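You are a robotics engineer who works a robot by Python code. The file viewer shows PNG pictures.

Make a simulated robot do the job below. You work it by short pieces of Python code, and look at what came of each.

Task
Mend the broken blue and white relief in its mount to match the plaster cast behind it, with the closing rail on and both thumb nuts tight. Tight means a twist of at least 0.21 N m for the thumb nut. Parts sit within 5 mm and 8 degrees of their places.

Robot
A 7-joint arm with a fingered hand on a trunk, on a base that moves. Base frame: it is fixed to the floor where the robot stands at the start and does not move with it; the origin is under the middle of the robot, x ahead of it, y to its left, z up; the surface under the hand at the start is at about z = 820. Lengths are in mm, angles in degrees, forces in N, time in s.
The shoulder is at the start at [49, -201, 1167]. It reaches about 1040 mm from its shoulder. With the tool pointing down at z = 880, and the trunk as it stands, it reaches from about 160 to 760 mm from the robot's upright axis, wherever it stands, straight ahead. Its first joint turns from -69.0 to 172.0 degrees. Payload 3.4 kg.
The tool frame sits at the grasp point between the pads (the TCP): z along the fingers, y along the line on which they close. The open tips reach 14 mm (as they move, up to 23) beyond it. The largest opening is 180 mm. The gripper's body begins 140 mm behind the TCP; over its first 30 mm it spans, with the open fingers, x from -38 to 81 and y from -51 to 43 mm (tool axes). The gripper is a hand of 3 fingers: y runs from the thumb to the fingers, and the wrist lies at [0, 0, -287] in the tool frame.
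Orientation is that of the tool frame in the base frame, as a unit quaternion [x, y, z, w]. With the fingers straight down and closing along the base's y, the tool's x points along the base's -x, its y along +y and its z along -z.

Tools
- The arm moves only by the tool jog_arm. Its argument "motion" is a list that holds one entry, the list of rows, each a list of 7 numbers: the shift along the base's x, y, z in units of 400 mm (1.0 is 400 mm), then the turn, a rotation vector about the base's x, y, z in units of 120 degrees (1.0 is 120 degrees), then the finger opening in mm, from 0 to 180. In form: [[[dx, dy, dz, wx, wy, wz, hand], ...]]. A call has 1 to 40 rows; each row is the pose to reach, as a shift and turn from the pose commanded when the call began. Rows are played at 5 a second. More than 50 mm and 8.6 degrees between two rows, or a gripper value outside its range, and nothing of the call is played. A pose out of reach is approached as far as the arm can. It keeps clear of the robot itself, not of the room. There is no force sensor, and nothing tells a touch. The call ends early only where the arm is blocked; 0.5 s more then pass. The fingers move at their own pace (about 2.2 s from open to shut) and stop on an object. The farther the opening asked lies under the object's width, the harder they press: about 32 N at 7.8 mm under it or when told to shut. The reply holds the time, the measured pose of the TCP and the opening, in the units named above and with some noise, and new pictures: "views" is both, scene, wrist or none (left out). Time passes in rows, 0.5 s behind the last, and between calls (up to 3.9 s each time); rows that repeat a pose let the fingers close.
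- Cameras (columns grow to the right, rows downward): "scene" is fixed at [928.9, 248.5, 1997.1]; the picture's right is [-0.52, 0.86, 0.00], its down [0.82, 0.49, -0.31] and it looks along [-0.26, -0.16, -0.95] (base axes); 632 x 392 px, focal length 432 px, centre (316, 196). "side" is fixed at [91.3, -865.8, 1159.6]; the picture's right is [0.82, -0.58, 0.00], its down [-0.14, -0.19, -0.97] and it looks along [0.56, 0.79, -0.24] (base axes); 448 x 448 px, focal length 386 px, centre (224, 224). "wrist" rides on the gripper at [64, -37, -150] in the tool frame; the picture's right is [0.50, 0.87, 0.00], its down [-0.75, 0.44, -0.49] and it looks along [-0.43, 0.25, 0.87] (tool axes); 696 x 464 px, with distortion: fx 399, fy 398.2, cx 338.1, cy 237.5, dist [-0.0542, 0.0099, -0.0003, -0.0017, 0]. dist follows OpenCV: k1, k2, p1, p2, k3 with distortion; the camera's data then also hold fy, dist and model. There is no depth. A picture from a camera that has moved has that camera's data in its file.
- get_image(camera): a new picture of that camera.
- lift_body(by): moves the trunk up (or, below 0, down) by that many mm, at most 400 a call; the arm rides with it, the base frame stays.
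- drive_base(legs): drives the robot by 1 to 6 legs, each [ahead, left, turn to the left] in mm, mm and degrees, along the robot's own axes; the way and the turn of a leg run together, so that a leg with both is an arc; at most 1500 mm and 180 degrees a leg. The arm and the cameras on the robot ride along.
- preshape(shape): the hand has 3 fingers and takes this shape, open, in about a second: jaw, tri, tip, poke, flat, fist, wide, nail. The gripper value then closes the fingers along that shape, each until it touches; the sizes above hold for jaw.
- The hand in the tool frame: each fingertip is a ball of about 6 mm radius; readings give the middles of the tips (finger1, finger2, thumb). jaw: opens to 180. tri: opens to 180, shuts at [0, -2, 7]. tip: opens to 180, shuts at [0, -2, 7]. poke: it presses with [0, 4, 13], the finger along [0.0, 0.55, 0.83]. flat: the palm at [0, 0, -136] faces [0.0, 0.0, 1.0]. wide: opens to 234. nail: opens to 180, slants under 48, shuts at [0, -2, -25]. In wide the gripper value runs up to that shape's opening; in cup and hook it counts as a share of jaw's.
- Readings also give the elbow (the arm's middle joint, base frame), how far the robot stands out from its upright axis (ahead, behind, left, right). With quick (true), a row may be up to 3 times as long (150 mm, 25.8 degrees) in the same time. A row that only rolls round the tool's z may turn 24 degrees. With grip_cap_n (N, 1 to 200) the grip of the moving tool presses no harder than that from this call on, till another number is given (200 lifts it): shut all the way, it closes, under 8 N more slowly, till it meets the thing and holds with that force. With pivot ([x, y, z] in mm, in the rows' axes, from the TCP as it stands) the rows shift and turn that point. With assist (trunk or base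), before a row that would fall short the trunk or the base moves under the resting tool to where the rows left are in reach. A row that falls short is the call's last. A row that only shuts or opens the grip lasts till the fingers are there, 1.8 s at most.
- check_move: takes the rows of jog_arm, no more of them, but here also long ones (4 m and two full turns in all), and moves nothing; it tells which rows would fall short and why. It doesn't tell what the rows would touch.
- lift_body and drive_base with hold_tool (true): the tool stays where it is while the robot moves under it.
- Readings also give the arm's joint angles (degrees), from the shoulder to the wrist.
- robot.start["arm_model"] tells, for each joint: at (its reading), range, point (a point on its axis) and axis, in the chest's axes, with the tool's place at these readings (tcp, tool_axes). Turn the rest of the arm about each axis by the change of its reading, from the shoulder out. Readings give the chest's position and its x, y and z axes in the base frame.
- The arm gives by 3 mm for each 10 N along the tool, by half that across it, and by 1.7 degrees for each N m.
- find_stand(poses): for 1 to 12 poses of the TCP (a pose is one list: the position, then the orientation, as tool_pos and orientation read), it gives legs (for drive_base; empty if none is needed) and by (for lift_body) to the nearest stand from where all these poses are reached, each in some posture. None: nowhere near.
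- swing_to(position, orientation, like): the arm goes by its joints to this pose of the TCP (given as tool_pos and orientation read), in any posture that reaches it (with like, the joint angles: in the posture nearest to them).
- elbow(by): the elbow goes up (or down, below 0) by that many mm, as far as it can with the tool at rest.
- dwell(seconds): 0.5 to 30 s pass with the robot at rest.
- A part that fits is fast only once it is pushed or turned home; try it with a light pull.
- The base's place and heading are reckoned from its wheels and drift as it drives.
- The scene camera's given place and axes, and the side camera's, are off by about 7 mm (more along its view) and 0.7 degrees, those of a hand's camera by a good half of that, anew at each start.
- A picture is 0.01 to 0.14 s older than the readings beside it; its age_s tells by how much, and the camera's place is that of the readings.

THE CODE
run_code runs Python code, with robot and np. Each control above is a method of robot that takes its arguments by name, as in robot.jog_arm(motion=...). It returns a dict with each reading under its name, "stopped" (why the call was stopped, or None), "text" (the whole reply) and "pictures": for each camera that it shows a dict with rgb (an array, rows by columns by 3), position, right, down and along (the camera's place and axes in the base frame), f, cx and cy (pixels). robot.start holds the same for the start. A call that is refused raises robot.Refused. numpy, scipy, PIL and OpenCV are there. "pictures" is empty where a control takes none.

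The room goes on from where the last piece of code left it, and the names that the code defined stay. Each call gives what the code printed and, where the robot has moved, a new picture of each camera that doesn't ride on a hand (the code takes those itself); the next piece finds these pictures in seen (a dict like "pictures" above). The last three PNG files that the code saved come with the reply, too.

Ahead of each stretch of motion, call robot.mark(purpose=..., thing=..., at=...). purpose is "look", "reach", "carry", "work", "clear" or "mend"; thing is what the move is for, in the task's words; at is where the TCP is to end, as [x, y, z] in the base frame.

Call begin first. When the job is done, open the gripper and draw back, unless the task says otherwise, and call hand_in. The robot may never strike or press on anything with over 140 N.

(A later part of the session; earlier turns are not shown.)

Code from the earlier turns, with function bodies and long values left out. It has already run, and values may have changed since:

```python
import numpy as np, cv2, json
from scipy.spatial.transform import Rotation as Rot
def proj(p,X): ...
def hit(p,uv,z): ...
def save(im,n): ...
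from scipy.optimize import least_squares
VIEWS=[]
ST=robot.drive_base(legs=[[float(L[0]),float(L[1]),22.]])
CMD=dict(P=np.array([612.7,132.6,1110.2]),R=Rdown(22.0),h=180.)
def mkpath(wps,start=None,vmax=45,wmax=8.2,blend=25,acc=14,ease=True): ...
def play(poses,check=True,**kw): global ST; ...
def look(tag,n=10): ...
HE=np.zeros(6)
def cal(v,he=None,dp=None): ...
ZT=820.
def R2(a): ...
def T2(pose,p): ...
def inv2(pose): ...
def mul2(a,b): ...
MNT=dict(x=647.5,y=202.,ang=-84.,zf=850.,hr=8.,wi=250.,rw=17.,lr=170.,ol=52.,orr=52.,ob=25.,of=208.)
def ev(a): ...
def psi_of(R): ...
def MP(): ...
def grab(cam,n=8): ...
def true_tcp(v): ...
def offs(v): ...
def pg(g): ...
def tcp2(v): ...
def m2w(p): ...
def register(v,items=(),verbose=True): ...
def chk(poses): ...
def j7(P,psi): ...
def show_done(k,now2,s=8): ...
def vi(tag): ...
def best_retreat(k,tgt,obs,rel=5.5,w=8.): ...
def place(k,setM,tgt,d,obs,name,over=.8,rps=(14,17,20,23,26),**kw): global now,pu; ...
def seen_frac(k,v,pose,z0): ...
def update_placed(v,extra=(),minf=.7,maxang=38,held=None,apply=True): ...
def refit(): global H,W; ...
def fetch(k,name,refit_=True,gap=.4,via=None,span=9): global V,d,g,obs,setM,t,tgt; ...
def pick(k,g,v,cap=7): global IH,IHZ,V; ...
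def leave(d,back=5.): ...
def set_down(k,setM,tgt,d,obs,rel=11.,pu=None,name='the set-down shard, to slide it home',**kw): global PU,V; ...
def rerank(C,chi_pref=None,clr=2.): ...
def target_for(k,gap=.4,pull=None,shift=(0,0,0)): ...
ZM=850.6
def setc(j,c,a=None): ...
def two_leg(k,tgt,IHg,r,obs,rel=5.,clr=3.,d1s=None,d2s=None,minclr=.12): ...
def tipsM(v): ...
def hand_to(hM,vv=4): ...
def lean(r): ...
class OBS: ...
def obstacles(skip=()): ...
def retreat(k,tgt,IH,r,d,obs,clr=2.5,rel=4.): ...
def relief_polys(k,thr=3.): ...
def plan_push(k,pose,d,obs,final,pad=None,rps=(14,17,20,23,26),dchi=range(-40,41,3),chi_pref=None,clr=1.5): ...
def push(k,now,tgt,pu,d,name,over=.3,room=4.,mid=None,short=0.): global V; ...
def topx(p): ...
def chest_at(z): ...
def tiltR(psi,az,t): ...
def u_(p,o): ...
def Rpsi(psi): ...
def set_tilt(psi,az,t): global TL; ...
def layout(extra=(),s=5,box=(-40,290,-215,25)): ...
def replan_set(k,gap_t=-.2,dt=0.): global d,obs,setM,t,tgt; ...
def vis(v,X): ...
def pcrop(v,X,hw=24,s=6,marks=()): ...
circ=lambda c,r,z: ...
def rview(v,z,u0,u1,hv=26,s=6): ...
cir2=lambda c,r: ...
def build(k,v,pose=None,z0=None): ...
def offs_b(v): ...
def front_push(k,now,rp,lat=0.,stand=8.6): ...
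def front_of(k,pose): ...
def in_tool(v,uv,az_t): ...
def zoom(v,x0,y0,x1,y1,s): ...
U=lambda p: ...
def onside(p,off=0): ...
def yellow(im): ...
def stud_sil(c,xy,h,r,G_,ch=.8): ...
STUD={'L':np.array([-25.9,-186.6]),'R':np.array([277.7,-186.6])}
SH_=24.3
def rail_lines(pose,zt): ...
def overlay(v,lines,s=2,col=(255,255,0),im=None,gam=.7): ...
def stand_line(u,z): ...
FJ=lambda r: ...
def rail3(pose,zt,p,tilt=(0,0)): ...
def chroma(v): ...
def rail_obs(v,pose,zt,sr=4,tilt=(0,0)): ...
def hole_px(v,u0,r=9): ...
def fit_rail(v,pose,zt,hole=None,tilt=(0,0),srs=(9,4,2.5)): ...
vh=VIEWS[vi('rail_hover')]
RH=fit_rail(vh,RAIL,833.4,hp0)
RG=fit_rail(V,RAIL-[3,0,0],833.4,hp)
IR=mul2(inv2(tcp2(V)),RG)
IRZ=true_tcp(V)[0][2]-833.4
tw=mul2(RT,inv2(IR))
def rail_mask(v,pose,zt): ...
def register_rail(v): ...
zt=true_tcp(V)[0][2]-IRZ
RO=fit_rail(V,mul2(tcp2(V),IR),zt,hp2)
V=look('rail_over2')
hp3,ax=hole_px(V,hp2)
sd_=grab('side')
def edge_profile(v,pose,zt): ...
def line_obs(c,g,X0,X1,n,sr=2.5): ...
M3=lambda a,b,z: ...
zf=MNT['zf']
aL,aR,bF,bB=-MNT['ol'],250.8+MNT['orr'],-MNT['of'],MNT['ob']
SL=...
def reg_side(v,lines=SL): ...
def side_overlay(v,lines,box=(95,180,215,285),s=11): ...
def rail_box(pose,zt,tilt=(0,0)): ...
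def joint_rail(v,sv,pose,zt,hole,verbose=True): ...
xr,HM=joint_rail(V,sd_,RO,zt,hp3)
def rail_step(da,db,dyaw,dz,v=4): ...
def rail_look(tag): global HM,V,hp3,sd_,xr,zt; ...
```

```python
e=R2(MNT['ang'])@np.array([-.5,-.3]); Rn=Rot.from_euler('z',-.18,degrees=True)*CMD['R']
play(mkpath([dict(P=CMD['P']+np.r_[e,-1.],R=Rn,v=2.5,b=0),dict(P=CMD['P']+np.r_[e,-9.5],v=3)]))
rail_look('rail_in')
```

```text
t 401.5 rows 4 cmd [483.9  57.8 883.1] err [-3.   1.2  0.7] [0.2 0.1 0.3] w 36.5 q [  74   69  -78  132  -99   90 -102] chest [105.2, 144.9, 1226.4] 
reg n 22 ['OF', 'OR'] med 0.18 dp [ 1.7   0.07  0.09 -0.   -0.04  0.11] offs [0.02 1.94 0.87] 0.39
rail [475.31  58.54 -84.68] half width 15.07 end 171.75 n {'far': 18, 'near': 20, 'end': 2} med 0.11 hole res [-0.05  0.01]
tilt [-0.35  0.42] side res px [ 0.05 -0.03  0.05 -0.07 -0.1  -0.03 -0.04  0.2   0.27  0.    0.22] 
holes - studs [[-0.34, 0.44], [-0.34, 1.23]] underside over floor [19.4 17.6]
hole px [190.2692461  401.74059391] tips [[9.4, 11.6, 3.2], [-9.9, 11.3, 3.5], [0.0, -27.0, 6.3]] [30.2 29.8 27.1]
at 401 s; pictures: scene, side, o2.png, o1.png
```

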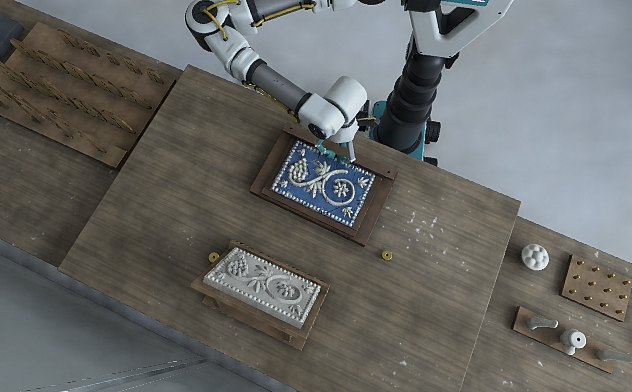

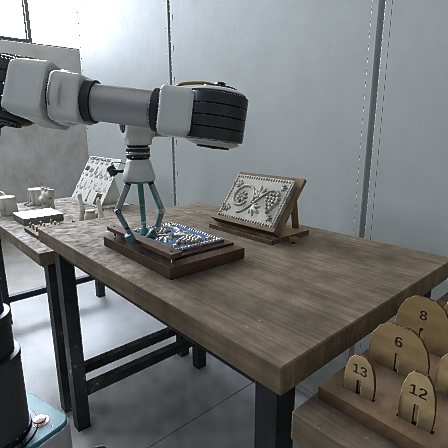

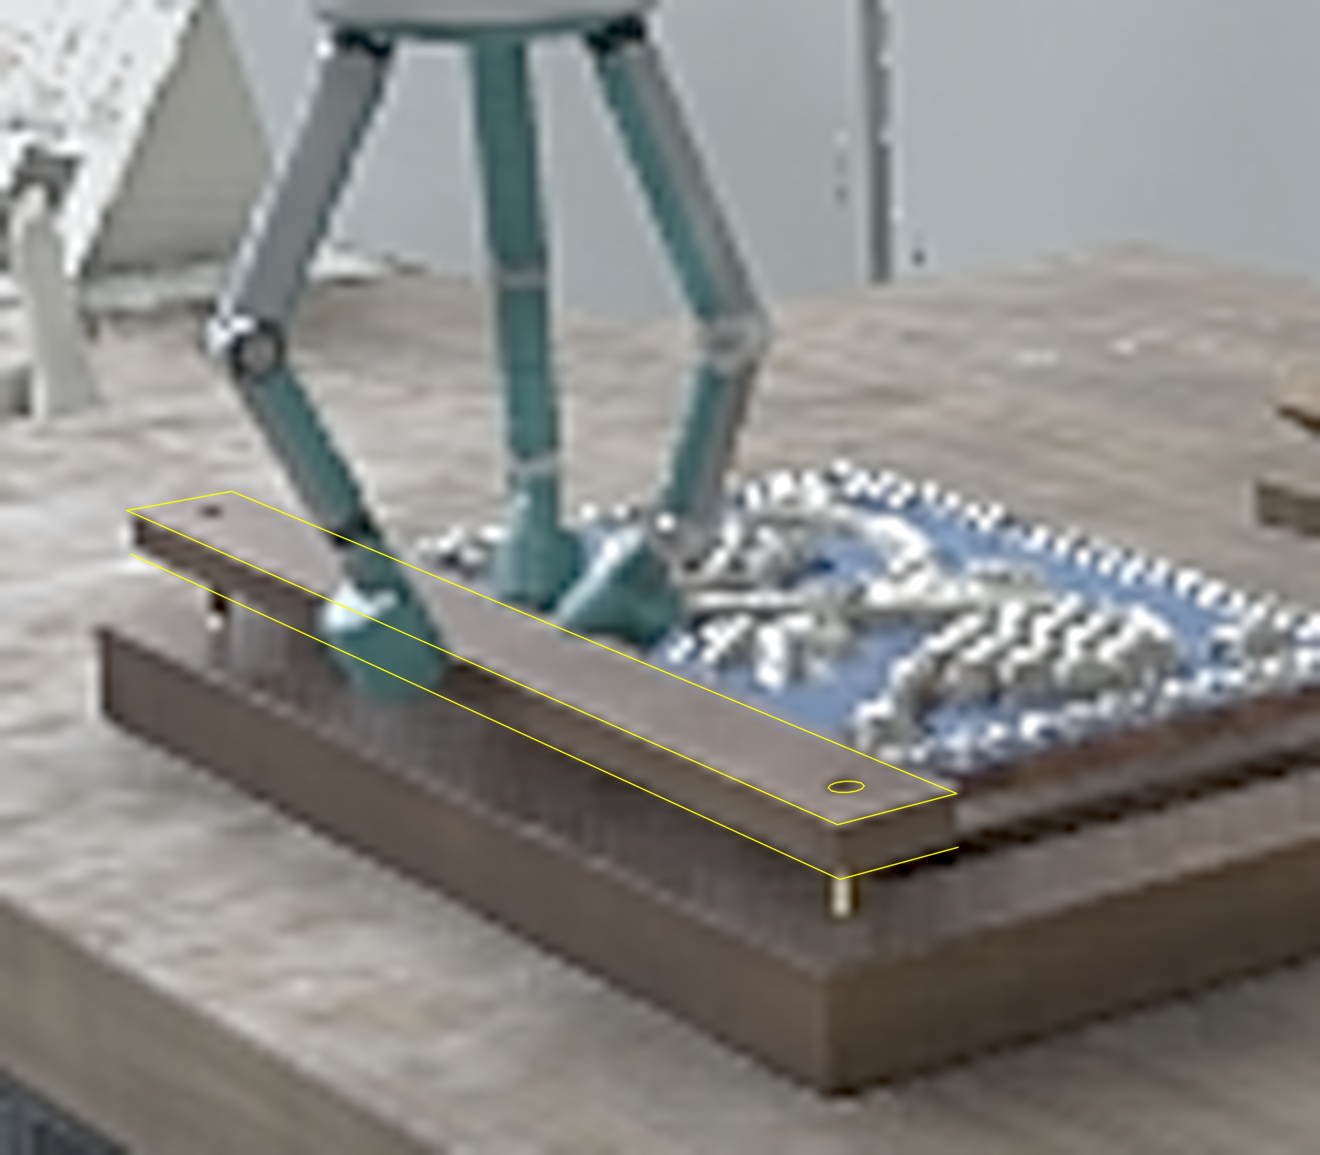

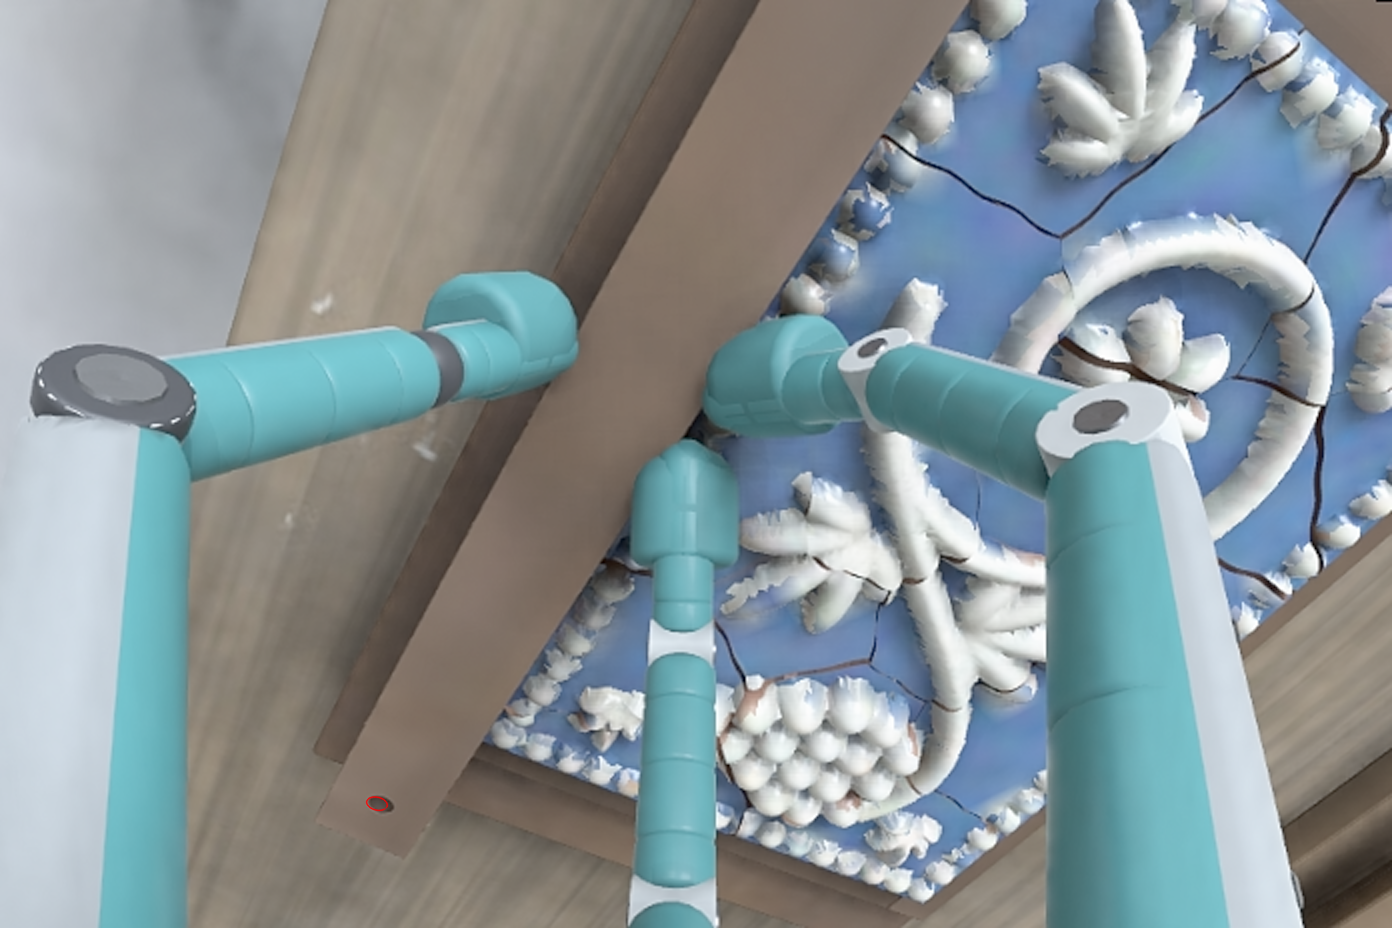

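```python
rail_look('rail_last')
```

```text
reg n 22 ['OF', 'OR'] med 0.18 dp [ 1.7   0.07  0.09 -0.   -0.05  0.11] offs [0.02 1.94 0.87] 0.39
rail [475.31  58.53 -84.68] half width 15.08 end 171.65 n {'far': 18, 'near': 20, 'end': 2} med 0.09 hole res [-0.04  0.01]
tilt [-0.35  0.42] side res px [ 0.04 -0.02  0.06 -0.06 -0.1  -0.03 -0.04  0.2   0.27  0.    0.22] 
holes - studs [[-0.33, 0.44], [-0.33, 1.23]] underside over floor [19.5 17.6]
hole px [190.25550747 401.74910545] tips [[9.4, 11.6, 3.2], [-9.9, 11.3, 3.5], [0.0, -27.0, 6.3]] [30.2 29.8 27.1]
at 401 s; pictures: o2.png, o1.png
```

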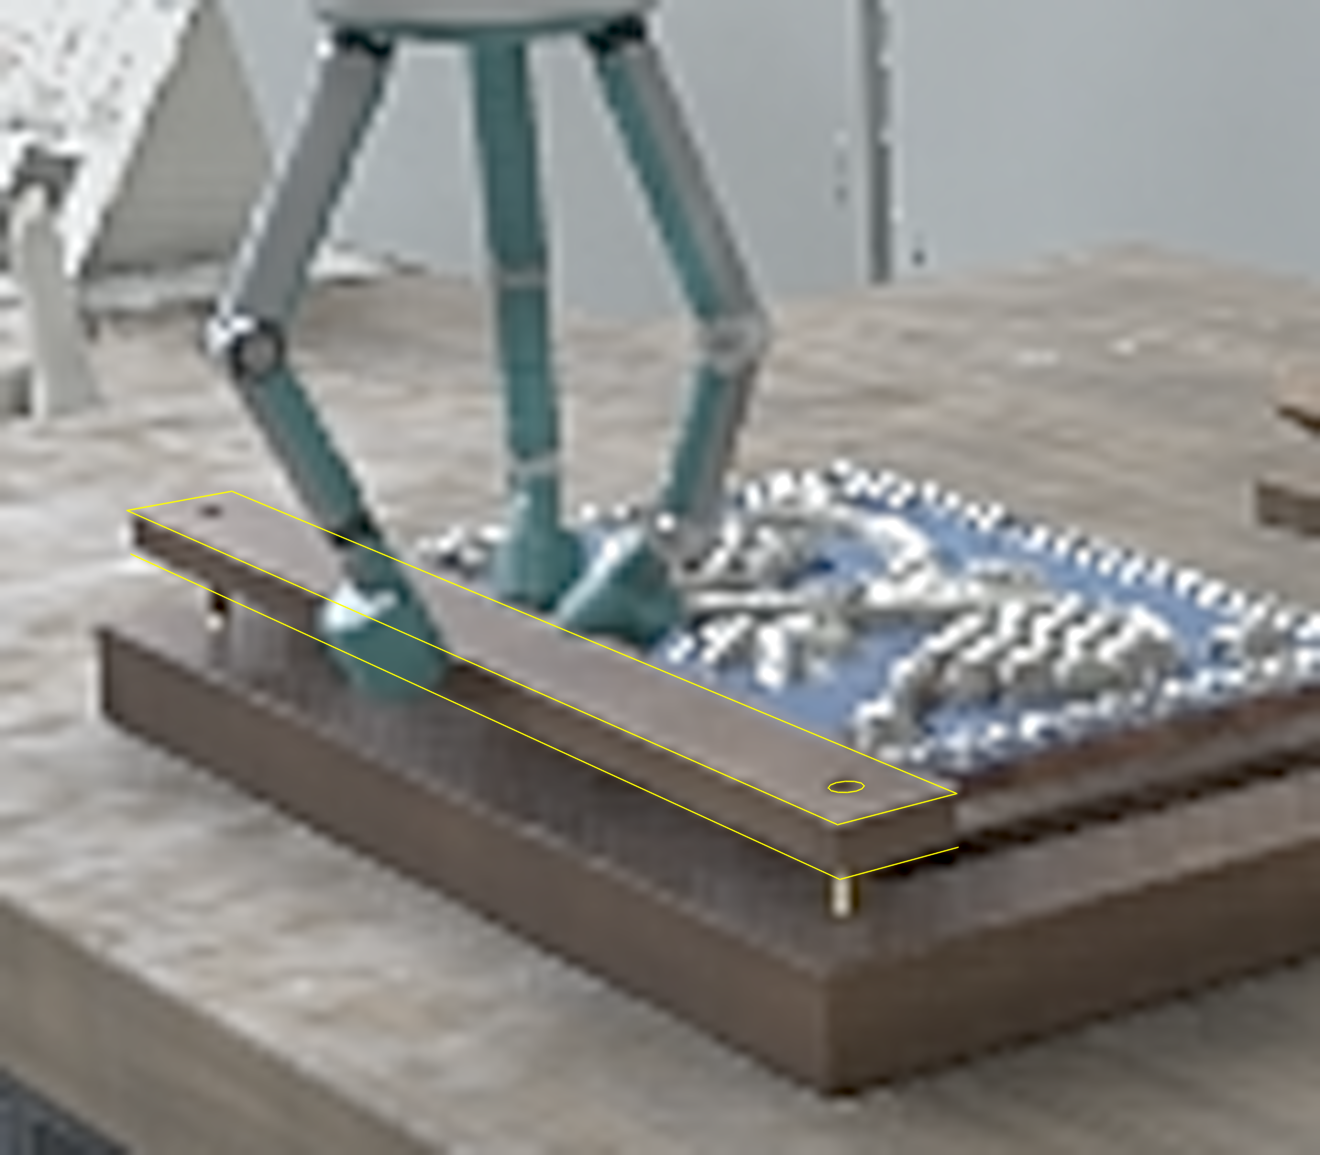

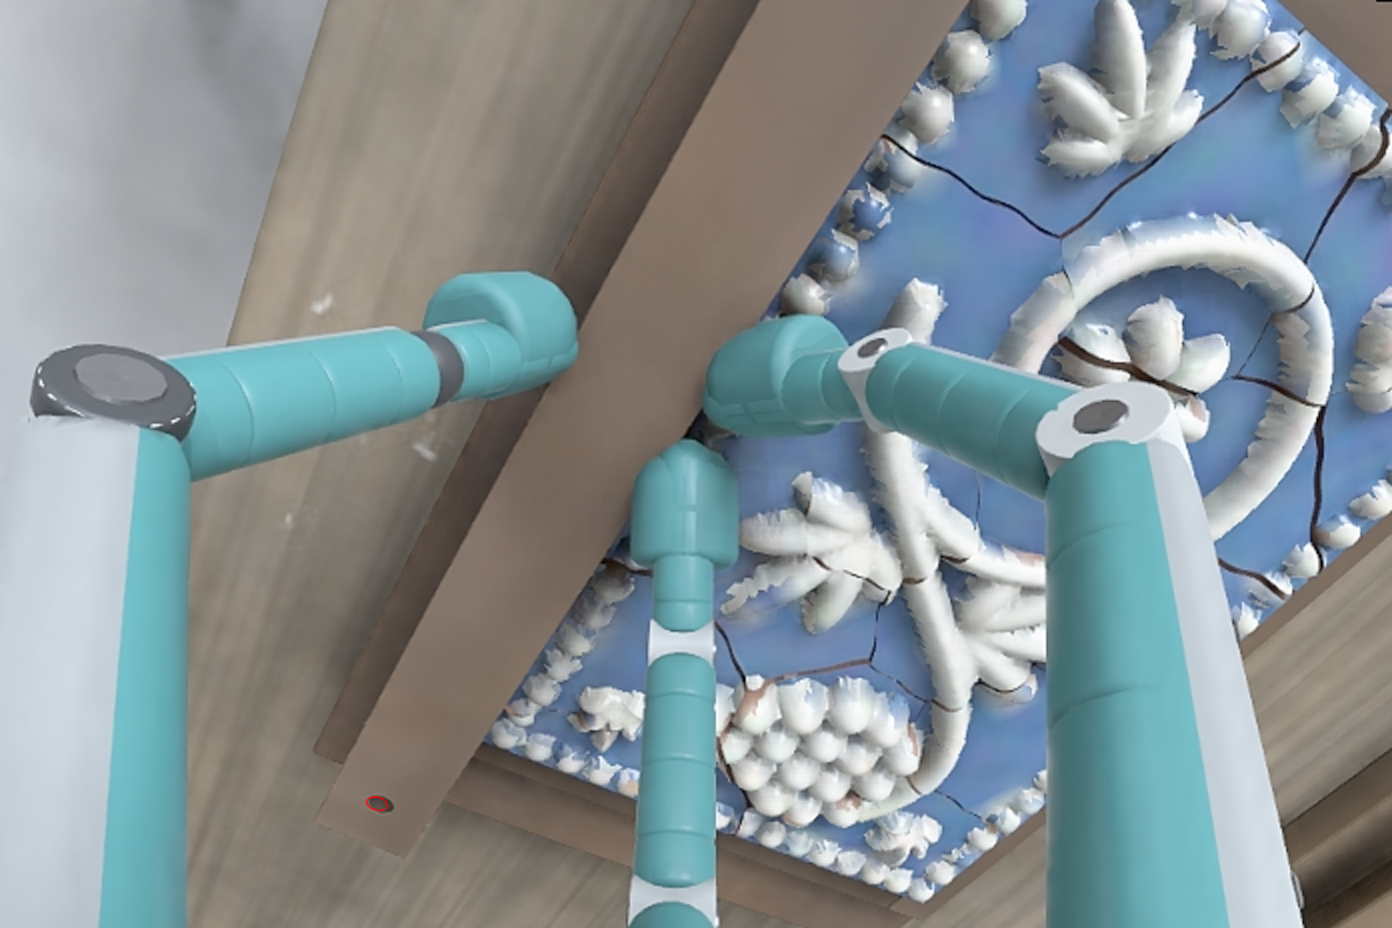

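```python
for v in VIEWS[-40:]:
    if 'st' in v: print(v['tag'],v['st']['width'],v['cmd']['h'] if 'cmd' in v else '',v['st']['fingertips'])
print(tipsM(V))
```

```text
B_grip 43.1 33.166666666666664 [[23.3, 12.5, 6.3], [-23.2, 12.2, 6.2], [0.5, -25.0, 6.5]]
B_over 42.4 33.166666666666664 [[25.0, 13.2, 6.3], [-23.2, 12.2, 6.2], [-0.3, -26.5, 7.2]]
B_set 34.4 34.0 [[19.6, 12.0, 6.9], [-20.5, 11.2, 6.7], [-0.3, -23.0, 7.6]]
B_push 34.4 34.0 [[19.6, 12.0, 6.9], [-20.5, 11.2, 6.7], [-0.3, -23.0, 7.6]]
B_push 34.4 34.0 [[19.6, 12.0, 6.9], [-20.5, 11.2, 6.7], [-0.3, -23.0, 7.6]]
M_hover 81.2 81.66666666666667 [[40.9, 23.3, 7.3], [-40.3, 23.2, 6.9], [0.1, -47.1, 7.6]]
M_grip 54.5 46.33333333333333 [[27.9, 16.8, 7.1], [-28.1, 15.6, 7.1], [0.2, -32.1, 6.8]]
M_over 54.5 46.33333333333333 [[29.4, 16.2, 6.1], [-27.7, 14.6, 5.8], [-0.8, -33.4, 6.7]]
M_set 40.7 40.0 [[23.7, 12.5, 7.0], [-22.6, 13.1, 8.1], [0.0, -25.7, 6.9]]
M_push 40.9 40.0 [[23.7, 12.5, 7.0], [-22.7, 14.2, 7.1], [0.0, -25.7, 6.9]]
M_push 40.1 40.0 [[23.7, 12.5, 7.0], [-23.7, 14.5, 7.6], [0.0, -25.7, 6.9]]
A_hover 66.5 66.5 [[34.3, 20.1, 7.3], [-33.7, 19.1, 6.8], [0.3, -39.1, 7.5]]
A_grip 40.2 29.666666666666664 [[20.3, 11.4, 7.0], [-23.1, 12.7, 6.8], [0.5, -24.0, 6.3]]
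A_over 39.2 29.666666666666664 [[20.3, 11.4, 7.0], [-23.1, 12.7, 6.8], [0.5, -24.0, 6.3]]
A_set 43.3 44.0 [[25.1, 14.1, 7.0], [-25.1, 13.8, 8.3], [-0.1, -28.4, 8.3]]
A_push 44.3 44.0 [[25.1, 14.1, 7.0], [-25.9, 15.2, 6.9], [-0.1, -28.4, 8.3]]
G_hover 86.6 88.0 [[42.7, 25.1, 6.9], [-43.1, 25.3, 7.4], [0.3, -49.7, 7.7]]
G_grip 57.3 49.83333333333333 [[29.7, 17.0, 6.9], [-30.8, 17.5, 7.2], [0.0, -33.6, 6.3]]
G_over 58.0 49.83333333333333 [[29.7, 17.0, 6.9], [-29.9, 16.8, 6.4], [-0.1, -34.3, 6.5]]
G_set 23.3 22.0 [[15.4, 8.5, 7.4], [-15.5, 8.5, 7.1], [0.0, -17.8, 6.5]]
G_push 23.5 22.0 [[15.4, 8.5, 7.4], [-15.5, 8.5, 7.1], [0.2, -17.1, 7.6]]
G_push 23.1 22.0 [[15.1, 8.2, 6.8], [-15.5, 8.5, 7.1], [0.2, -17.1, 7.6]]
Q_hover 72.3 73.5 [[37.4, 21.2, 6.9], [-36.6, 20.8, 6.1], [0.1, -43.1, 6.9]]
Q_grip 44.1 36.333333333333336 [[23.8, 14.9, 6.4], [-24.2, 13.2, 7.1], [0.1, -28.3, 7.2]]
Q_over 43.6 36.333333333333336 [[23.8, 14.9, 6.4], [-23.8, 14.5, 6.3], [0.3, -26.9, 6.9]]
Q_set 27.7 28.0 [[17.4, 10.2, 7.3], [-18.4, 9.8, 7.9], [0.0, -20.2, 7.2]]
Q_push 28.3 28.0 [[17.4, 10.2, 7.3], [-16.7, 10.7, 8.3], [0.0, -20.2, 7.2]]
Q_push 28.7 28.0 [[17.8, 9.9, 7.6], [-16.7, 10.7, 8.3], [0.0, -20.2, 7.2]]
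H_hover 71.3 71.5 [[36.3, 20.9, 6.9], [-35.9, 21.3, 6.7], [0.0, -42.4, 6.5]]
H_grip 42.0 32.166666666666664 [[22.1, 11.6, 7.3], [-21.9, 12.9, 7.0], [0.3, -25.7, 5.9]]
H_over 41.9 32.166666666666664 [[22.1, 11.6, 6.1], [-22.1, 12.0, 6.9], [-0.6, -25.8, 5.8]]
H_set 27.9 28.0 [[18.0, 9.6, 6.9], [-17.4, 10.5, 7.2], [-0.5, -19.6, 8.0]]
H_push 26.1 28.0 [[17.7, 10.6, 8.4], [-17.4, 10.5, 7.2], [-0.5, -19.6, 8.0]]
rail_hover 61.1 62.0 [[33.0, 19.3, 8.8], [-31.7, 18.6, 7.3], [0.3, -37.0, 7.6]]
rail_grip 37.1 32 [[13.1, 11.2, 5.3], [-13.4, 10.7, 4.9], [0.0, -27.0, 6.3]]
rail_over 36.9 32.0 [[9.8, 10.7, 3.7], [-10.5, 9.9, 3.7], [0.0, -27.0, 6.3]]
rail_over2 36.9 32.0 [[9.8, 10.7, 3.7], [-10.5, 9.9, 3.7], [0.0, -27.0, 6.3]]
rail_low 36.9 32.0 [[9.8, 10.7, 3.7], [-10.5, 9.9, 3.7], [0.0, -27.0, 6.3]]
rail_in 36.5 32.0 [[9.4, 11.6, 3.2], [-9.9, 11.3, 3.5], [0.0, -27.0, 6.3]]
rail_last 36.5 32.0 [[9.4, 11.6, 3.2], [-9.9, 11.3, 3.5], [0.0, -27.0, 6.3]]
(array([[ 115.65486065, -165.37920706],
       [ 134.9546537 , -165.57084943],
       [ 125.256872  , -203.92518485]]), array([30.21639397, 29.82747051, 27.06378008]))
at 401 s; pictures: none, as the robot has not moved
```

```python
e=np.r_[R2(MNT['ang'])@np.array([0.2,-0.9]),0]; P1=CMD['P']+e; R1=Rot.from_euler('z',-0.15,degrees=True)*CMD['R']
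robot.mark(purpose='carry',thing='closing rail',at=list(P1+[0,0,3]))
poses=[(P1,R1,32.),(P1,R1,32.),(P1+[0,0,.5],R1,36.),(P1+[0,0,1.4],R1,41.),(P1+[0,0,2.3],R1,46.),(P1+[0,0,3.],R1,52.)]
play(poses,grip_cap_n=10)
print(ST['fingertips'])
V=look('rail_rel'); dp=sd_['dp']; sd_=grab('side'); sd_['dp']=dp
pr=np.r_[m2w(np.array([125.9,-186.6])),MNT['ang']]
save(side_overlay(sd_,[(x,(255,255,0)) for x in rail_box(pr,ZM+12,np.zeros(2))]),'o2.png'); save(overlay(V,[circ(m2w(STUD['R']),3,ZM+24.3)],col=(255,0,0)),'o1.png')
```

```text
t 403.3 rows 6 cmd [483.   57.5 886.1] err [-3.   1.4  0. ] [ 0.2  0.1 -0. ] w 50.0 q [  74   69  -78  132  -99   90 -101] chest [105.4, 145.0, 1226.4] 
[[27.6, 15.7, 8.7], [-27.8, 16.4, 6.9], [0.3, -31.4, 7.9]]
at 403 s; pictures: scene, side, o2.png, o1.png
```

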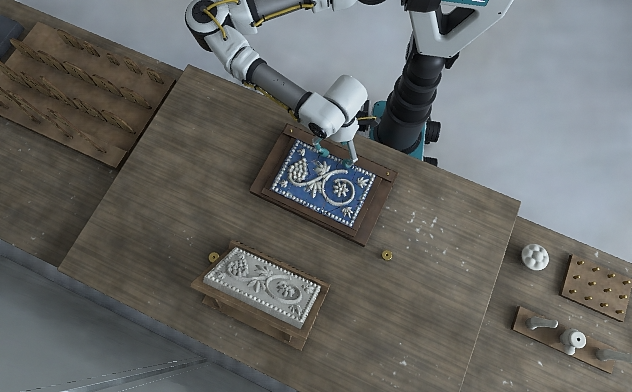

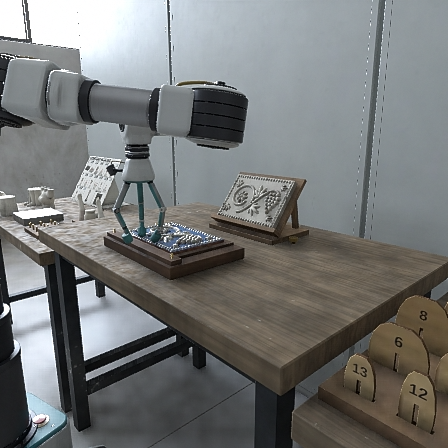

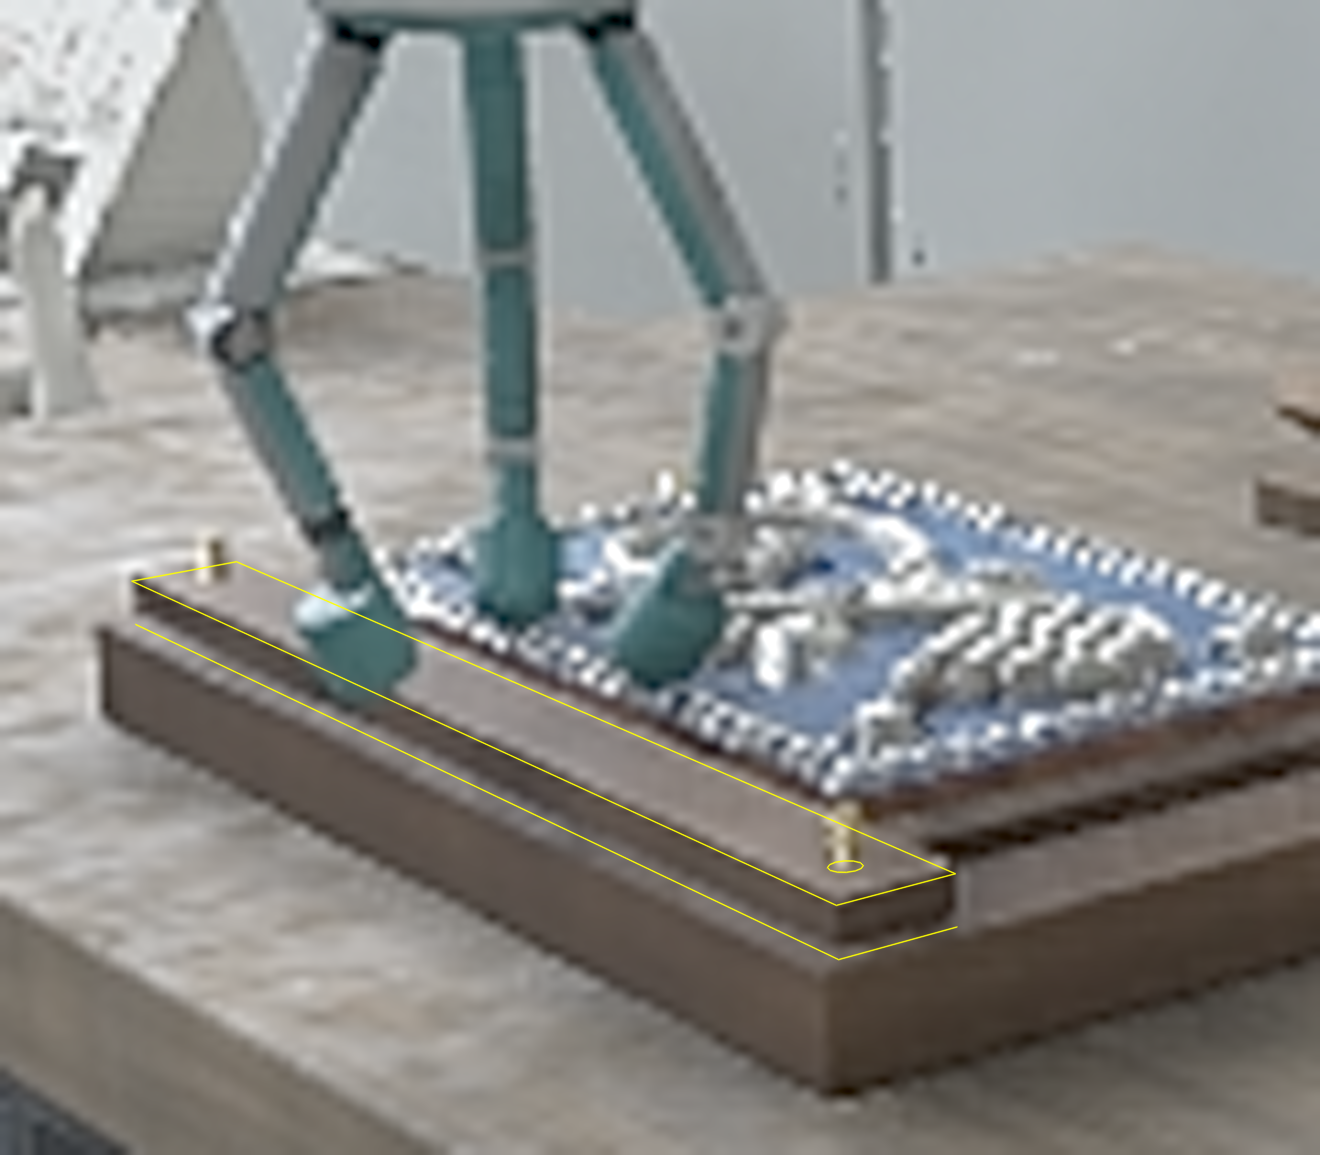

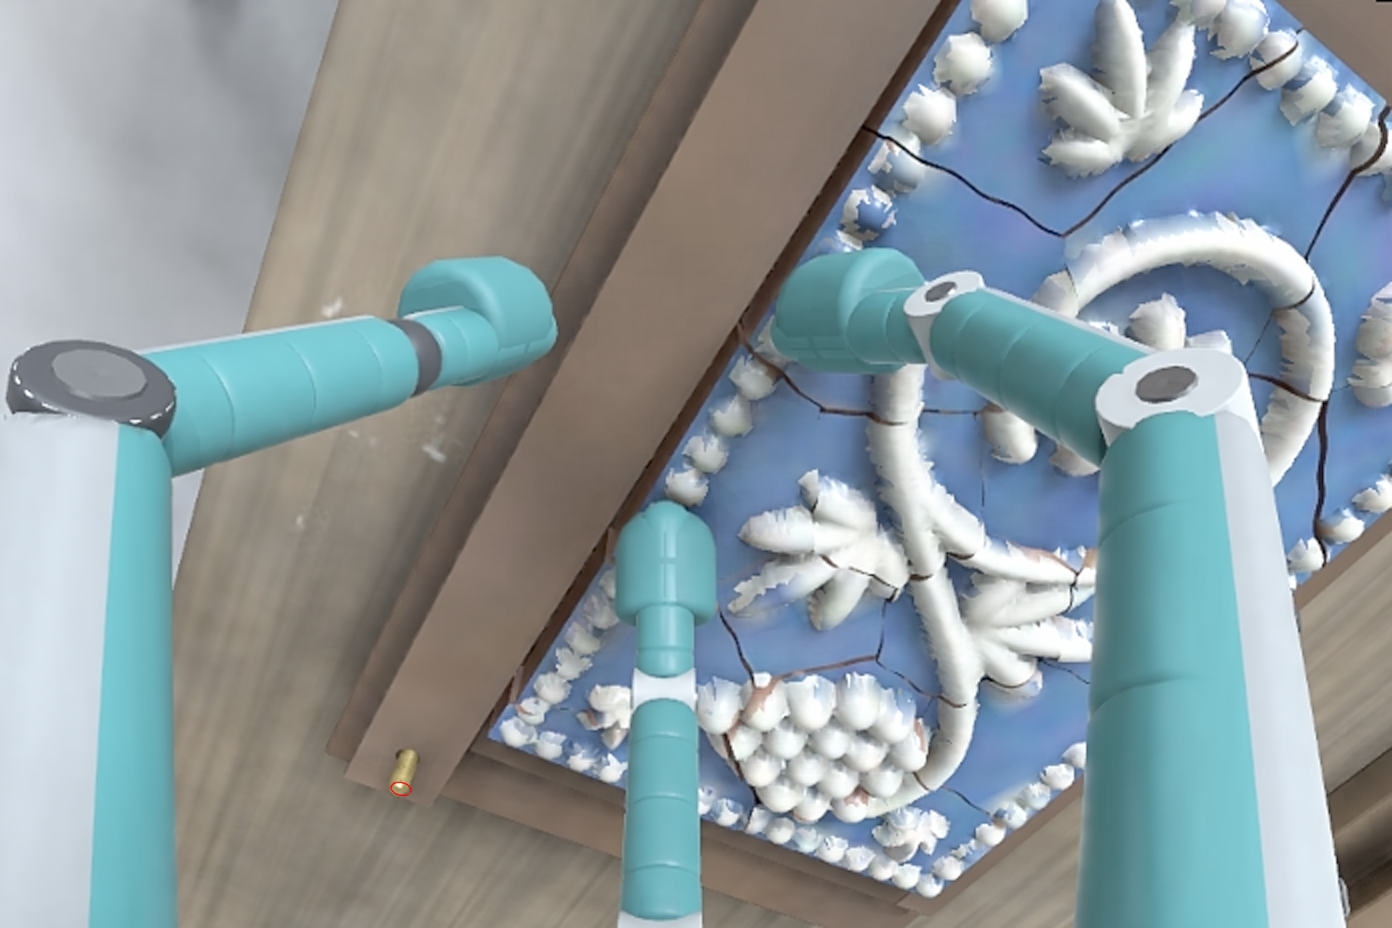

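```python
NL=np.array([657.2,318.7,840.]); NR=np.array([906.6,-80.1,840.])
ims=[]
for i,v in enumerate(VIEWS):
    if 'st' not in v: continue
    c=cal(v); d=NL-c['position']
    if d@c['along']<.6*np.linalg.norm(d): continue
    u=proj(c,NL)
    if 25<u[0]<670 and 25<u[1]<440 and np.linalg.norm(d)<330:
        ims.append((np.linalg.norm(d),v))
ims.sort(key=lambda t:t[0]); print([(round(d),v['tag']) for d,v in ims])
cr=[pcrop(v,NL-[0,0,6],hw=40,s=4,marks=[(circ(NL[:2],14,840),(255,0,0))]) for d,v in ims[:12]]
while len(cr)%4: cr.append(cr[0]*0)
save(np.vstack([np.hstack(cr[i:i+4]) for i in range(0,len(cr),4)]),'o1.png')
```

```text
[(259, 'Q_grip'), (299, 'Q_hover'), (310, 'F_push'), (312, 'E_push'), (315, 'F_push')]
at 403 s; pictures: o1.png
```

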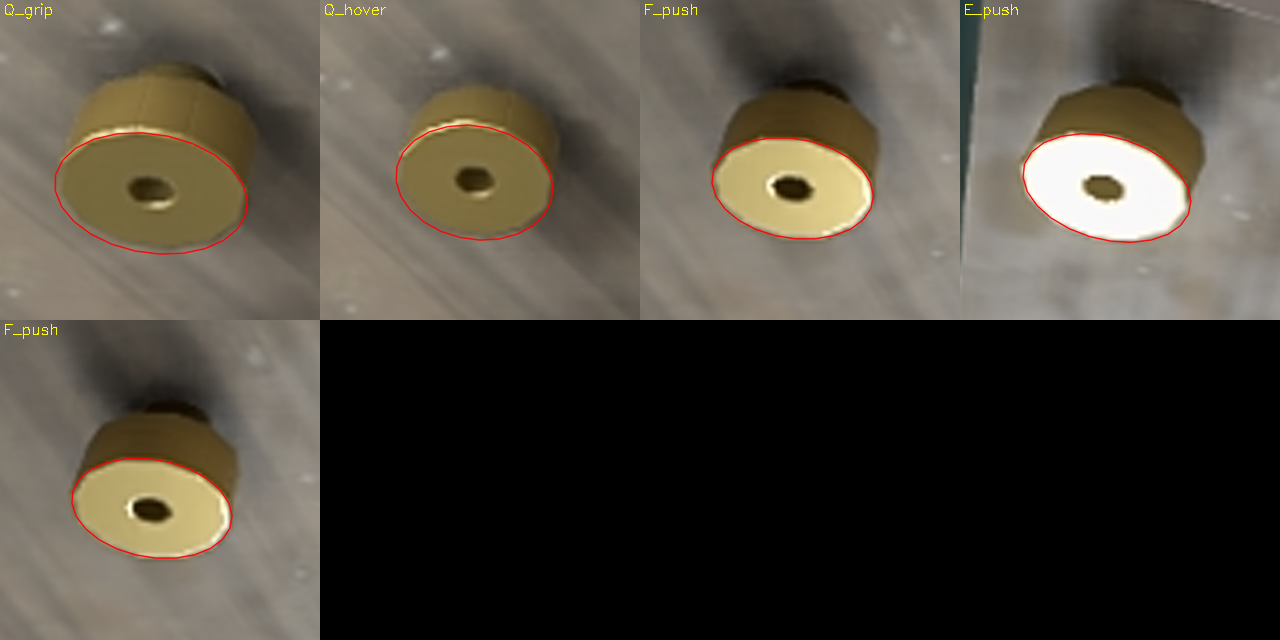

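```python
cr=[pcrop(v,NL-[0,0,8],hw=30,s=7,marks=[(circ(NL[:2],14,840),(255,0,0)),(circ(NL[:2],14,830),(0,255,0)),(circ(NL[:2],14,828),(0,255,255)),(circ(NL[:2],7,ZT),(255,0,255))]) for d,v in ims[:3]]
save(np.hstack(cr),'o1.png')
SL=m2w(np.array(STUD['L'])); SR=m2w(np.array(STUD['R'])); print(SL,SR)
for psi in (330,350,365,375): print(psi,j7(np.r_[NL[:2],841],psi).round(0),j7(np.r_[SL,894],psi).round(0))
# offsets seen near the left nut and near the left stud
for v in VIEWS:
    if 'cmd' in v and 'dp' in v:
        P=v['cmd']['P']
        if np.linalg.norm(P[:2]-NL[:2])<110 or np.linalg.norm(P[:2]-SL)<75: print(v['tag'],P.round(0),round(psi_of(v['cmd']['R'])),offs(v)[0].round(1),(np.array(v['st']['tool_pos'])-P).round(1))
```

```text
[460.58852624 209.28842108] [488.16321851 -93.05673986]
330 -139.0 -108.0
350 -159.0 -128.0
365 -174.0 -143.0
375 176.0 -153.0
N_hover [579. 363. 900.] 132 [-3.1 -0.5  1.8] [-3.3 -0.2  0.3]
N_grip [583. 362. 837.] 127 [-1.9 -0.5  1.2] [-2.5  0.5  1.1]
at 403 s; pictures: o1.png
```

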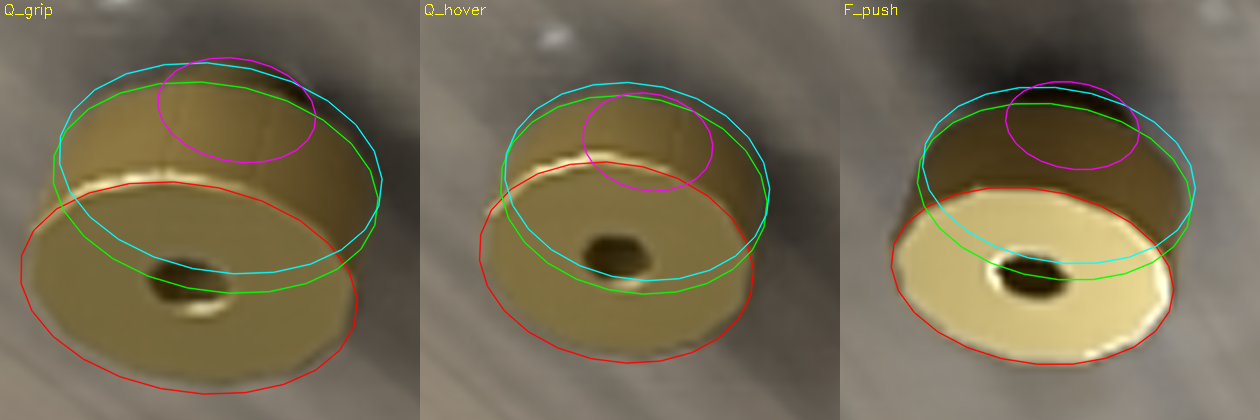

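```python
o=np.array([-2.2,0.6,1.1]); Pg=np.r_[NL[:2],ZT+12.7+7]-o
robot.mark(purpose='reach',thing='left thumb nut',at=list(Pg))
psi0=psi_of(CMD['R'])%360
w=[dict(P=CMD['P']+[0,0,36],v=25,b=14),
   dict(P=np.r_[Pg[:2]+(CMD['P'][:2]-Pg[:2])*.3,918],R=Rpsi(340),h=46,v=42,b=50),
   dict(P=Pg+[0,0,62],R=Rpsi(350),h=44,v=36,b=28),
   dict(P=Pg+[0,0,12],v=22,b=2),dict(P=Pg,v=7)]
ps=mkpath(w); print(len(ps),chk(ps)); print(np.array([np.r_[p[0],psi_of(p[1])%360,p[2]] for p in ps]).round(0))
play(ps)
V=look('nutL_pre'); register(V)
save(overlay(V,[circ(NL[:2],14,840),circ(NL[:2],3.5,840)],col=(255,0,0)),'o1.png'); print(ST['fingertips'])
```

```text
15 ok
[[483.  58. 898. 305.  52.]
 [485.  60. 918. 305.  52.]
 [500.  82. 922. 310.  51.]
 [523. 116. 921. 316.  50.]
 [546. 150. 920. 323.  49.]
 [569. 185. 919. 329.  48.]
 [592. 219. 918. 336.  47.]
 [613. 250. 915. 341.  46.]
 [633. 279. 910. 345.  45.]
 [651. 306. 903. 348.  44.]
 [658. 316. 890. 350.  44.]
 [659. 318. 870. 350.  44.]
 [659. 318. 854. 350.  44.]
 [659. 318. 846. 350.  44.]
 [659. 318. 840. 350.  44.]]
t 406.9 rows 15 cmd [659.4 318.1 840.1] err [-2.3 -0.3  1.4] [ 0.2  0.3 -0.1] w 43.8 q [  78   26  -82   76 -103   89 -159] chest [105.5, 146.5, 1230.1] 
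reg n 7 ['OB1', 'OL'] med 0.07 dp [ 1.48  0.11  0.61 -0.02  0.01  0.05] offs [-1.59 -0.33  2.56] -0.08
[[25.2, 13.9, 7.6], [-25.7, 13.3, 6.5], [0.1, -28.1, 6.4]]
at 407 s; pictures: scene, side, o1.png
```

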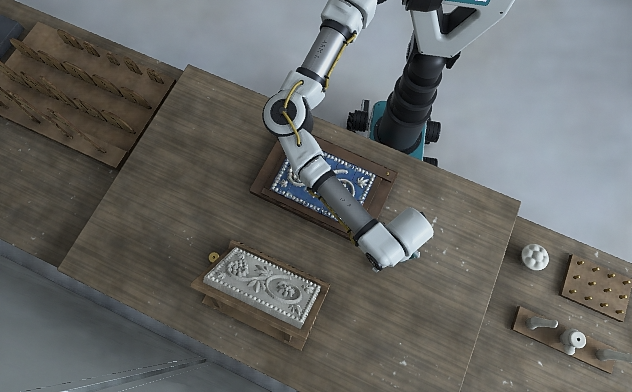

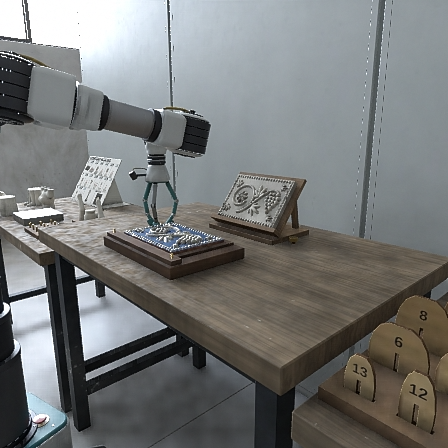

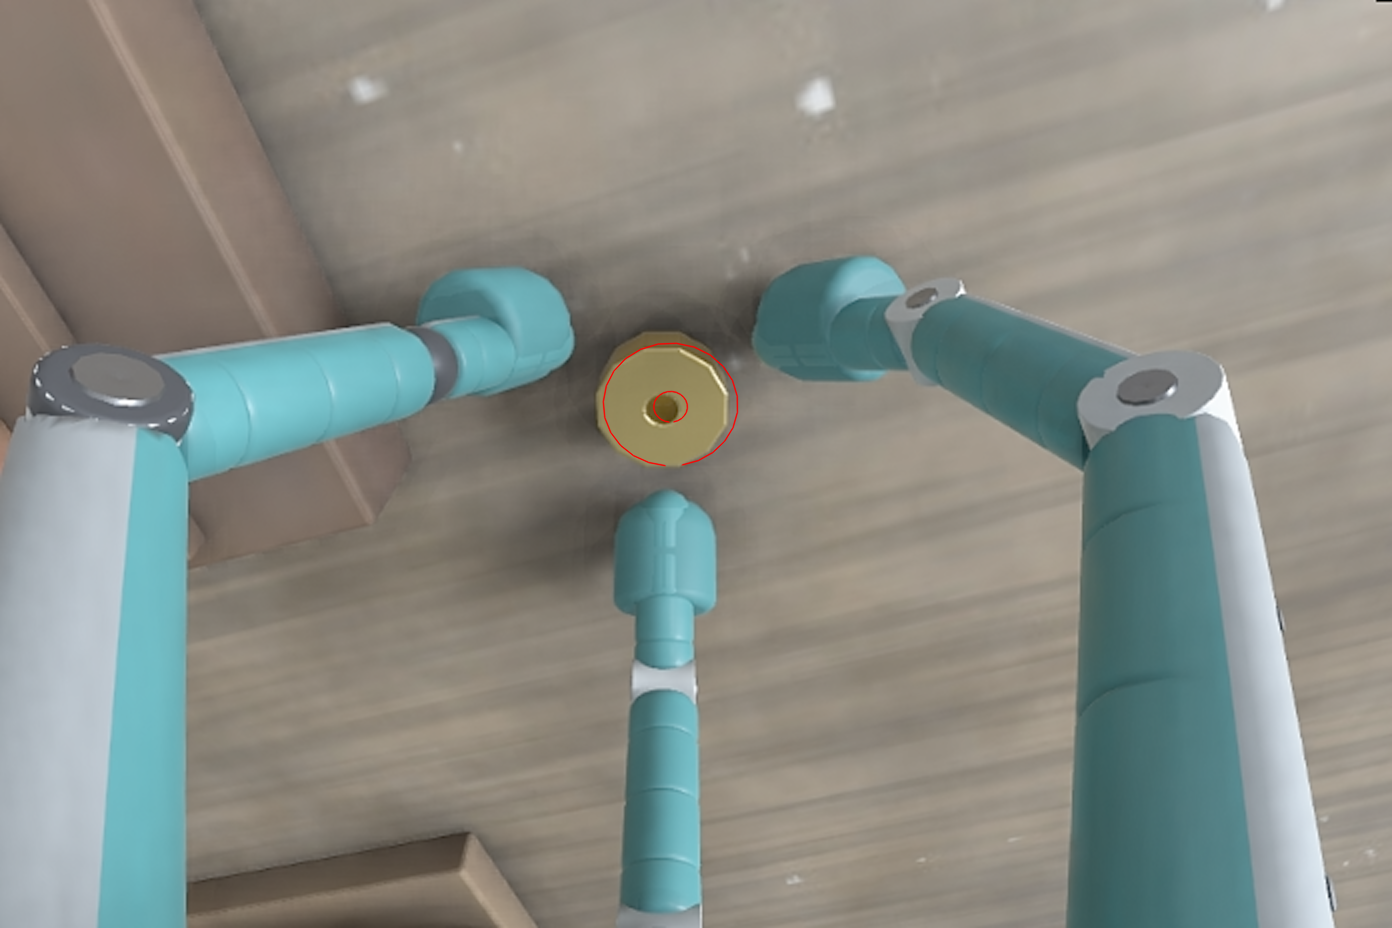

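```python
save(zoom(V,285,150,381,250,11),'o1.png')
print(HE)
```

```text
[ 2.49097722  2.13498579  2.95288218 -0.26073933 -0.08783687 -0.09698158]
at 407 s; pictures: o1.png
```

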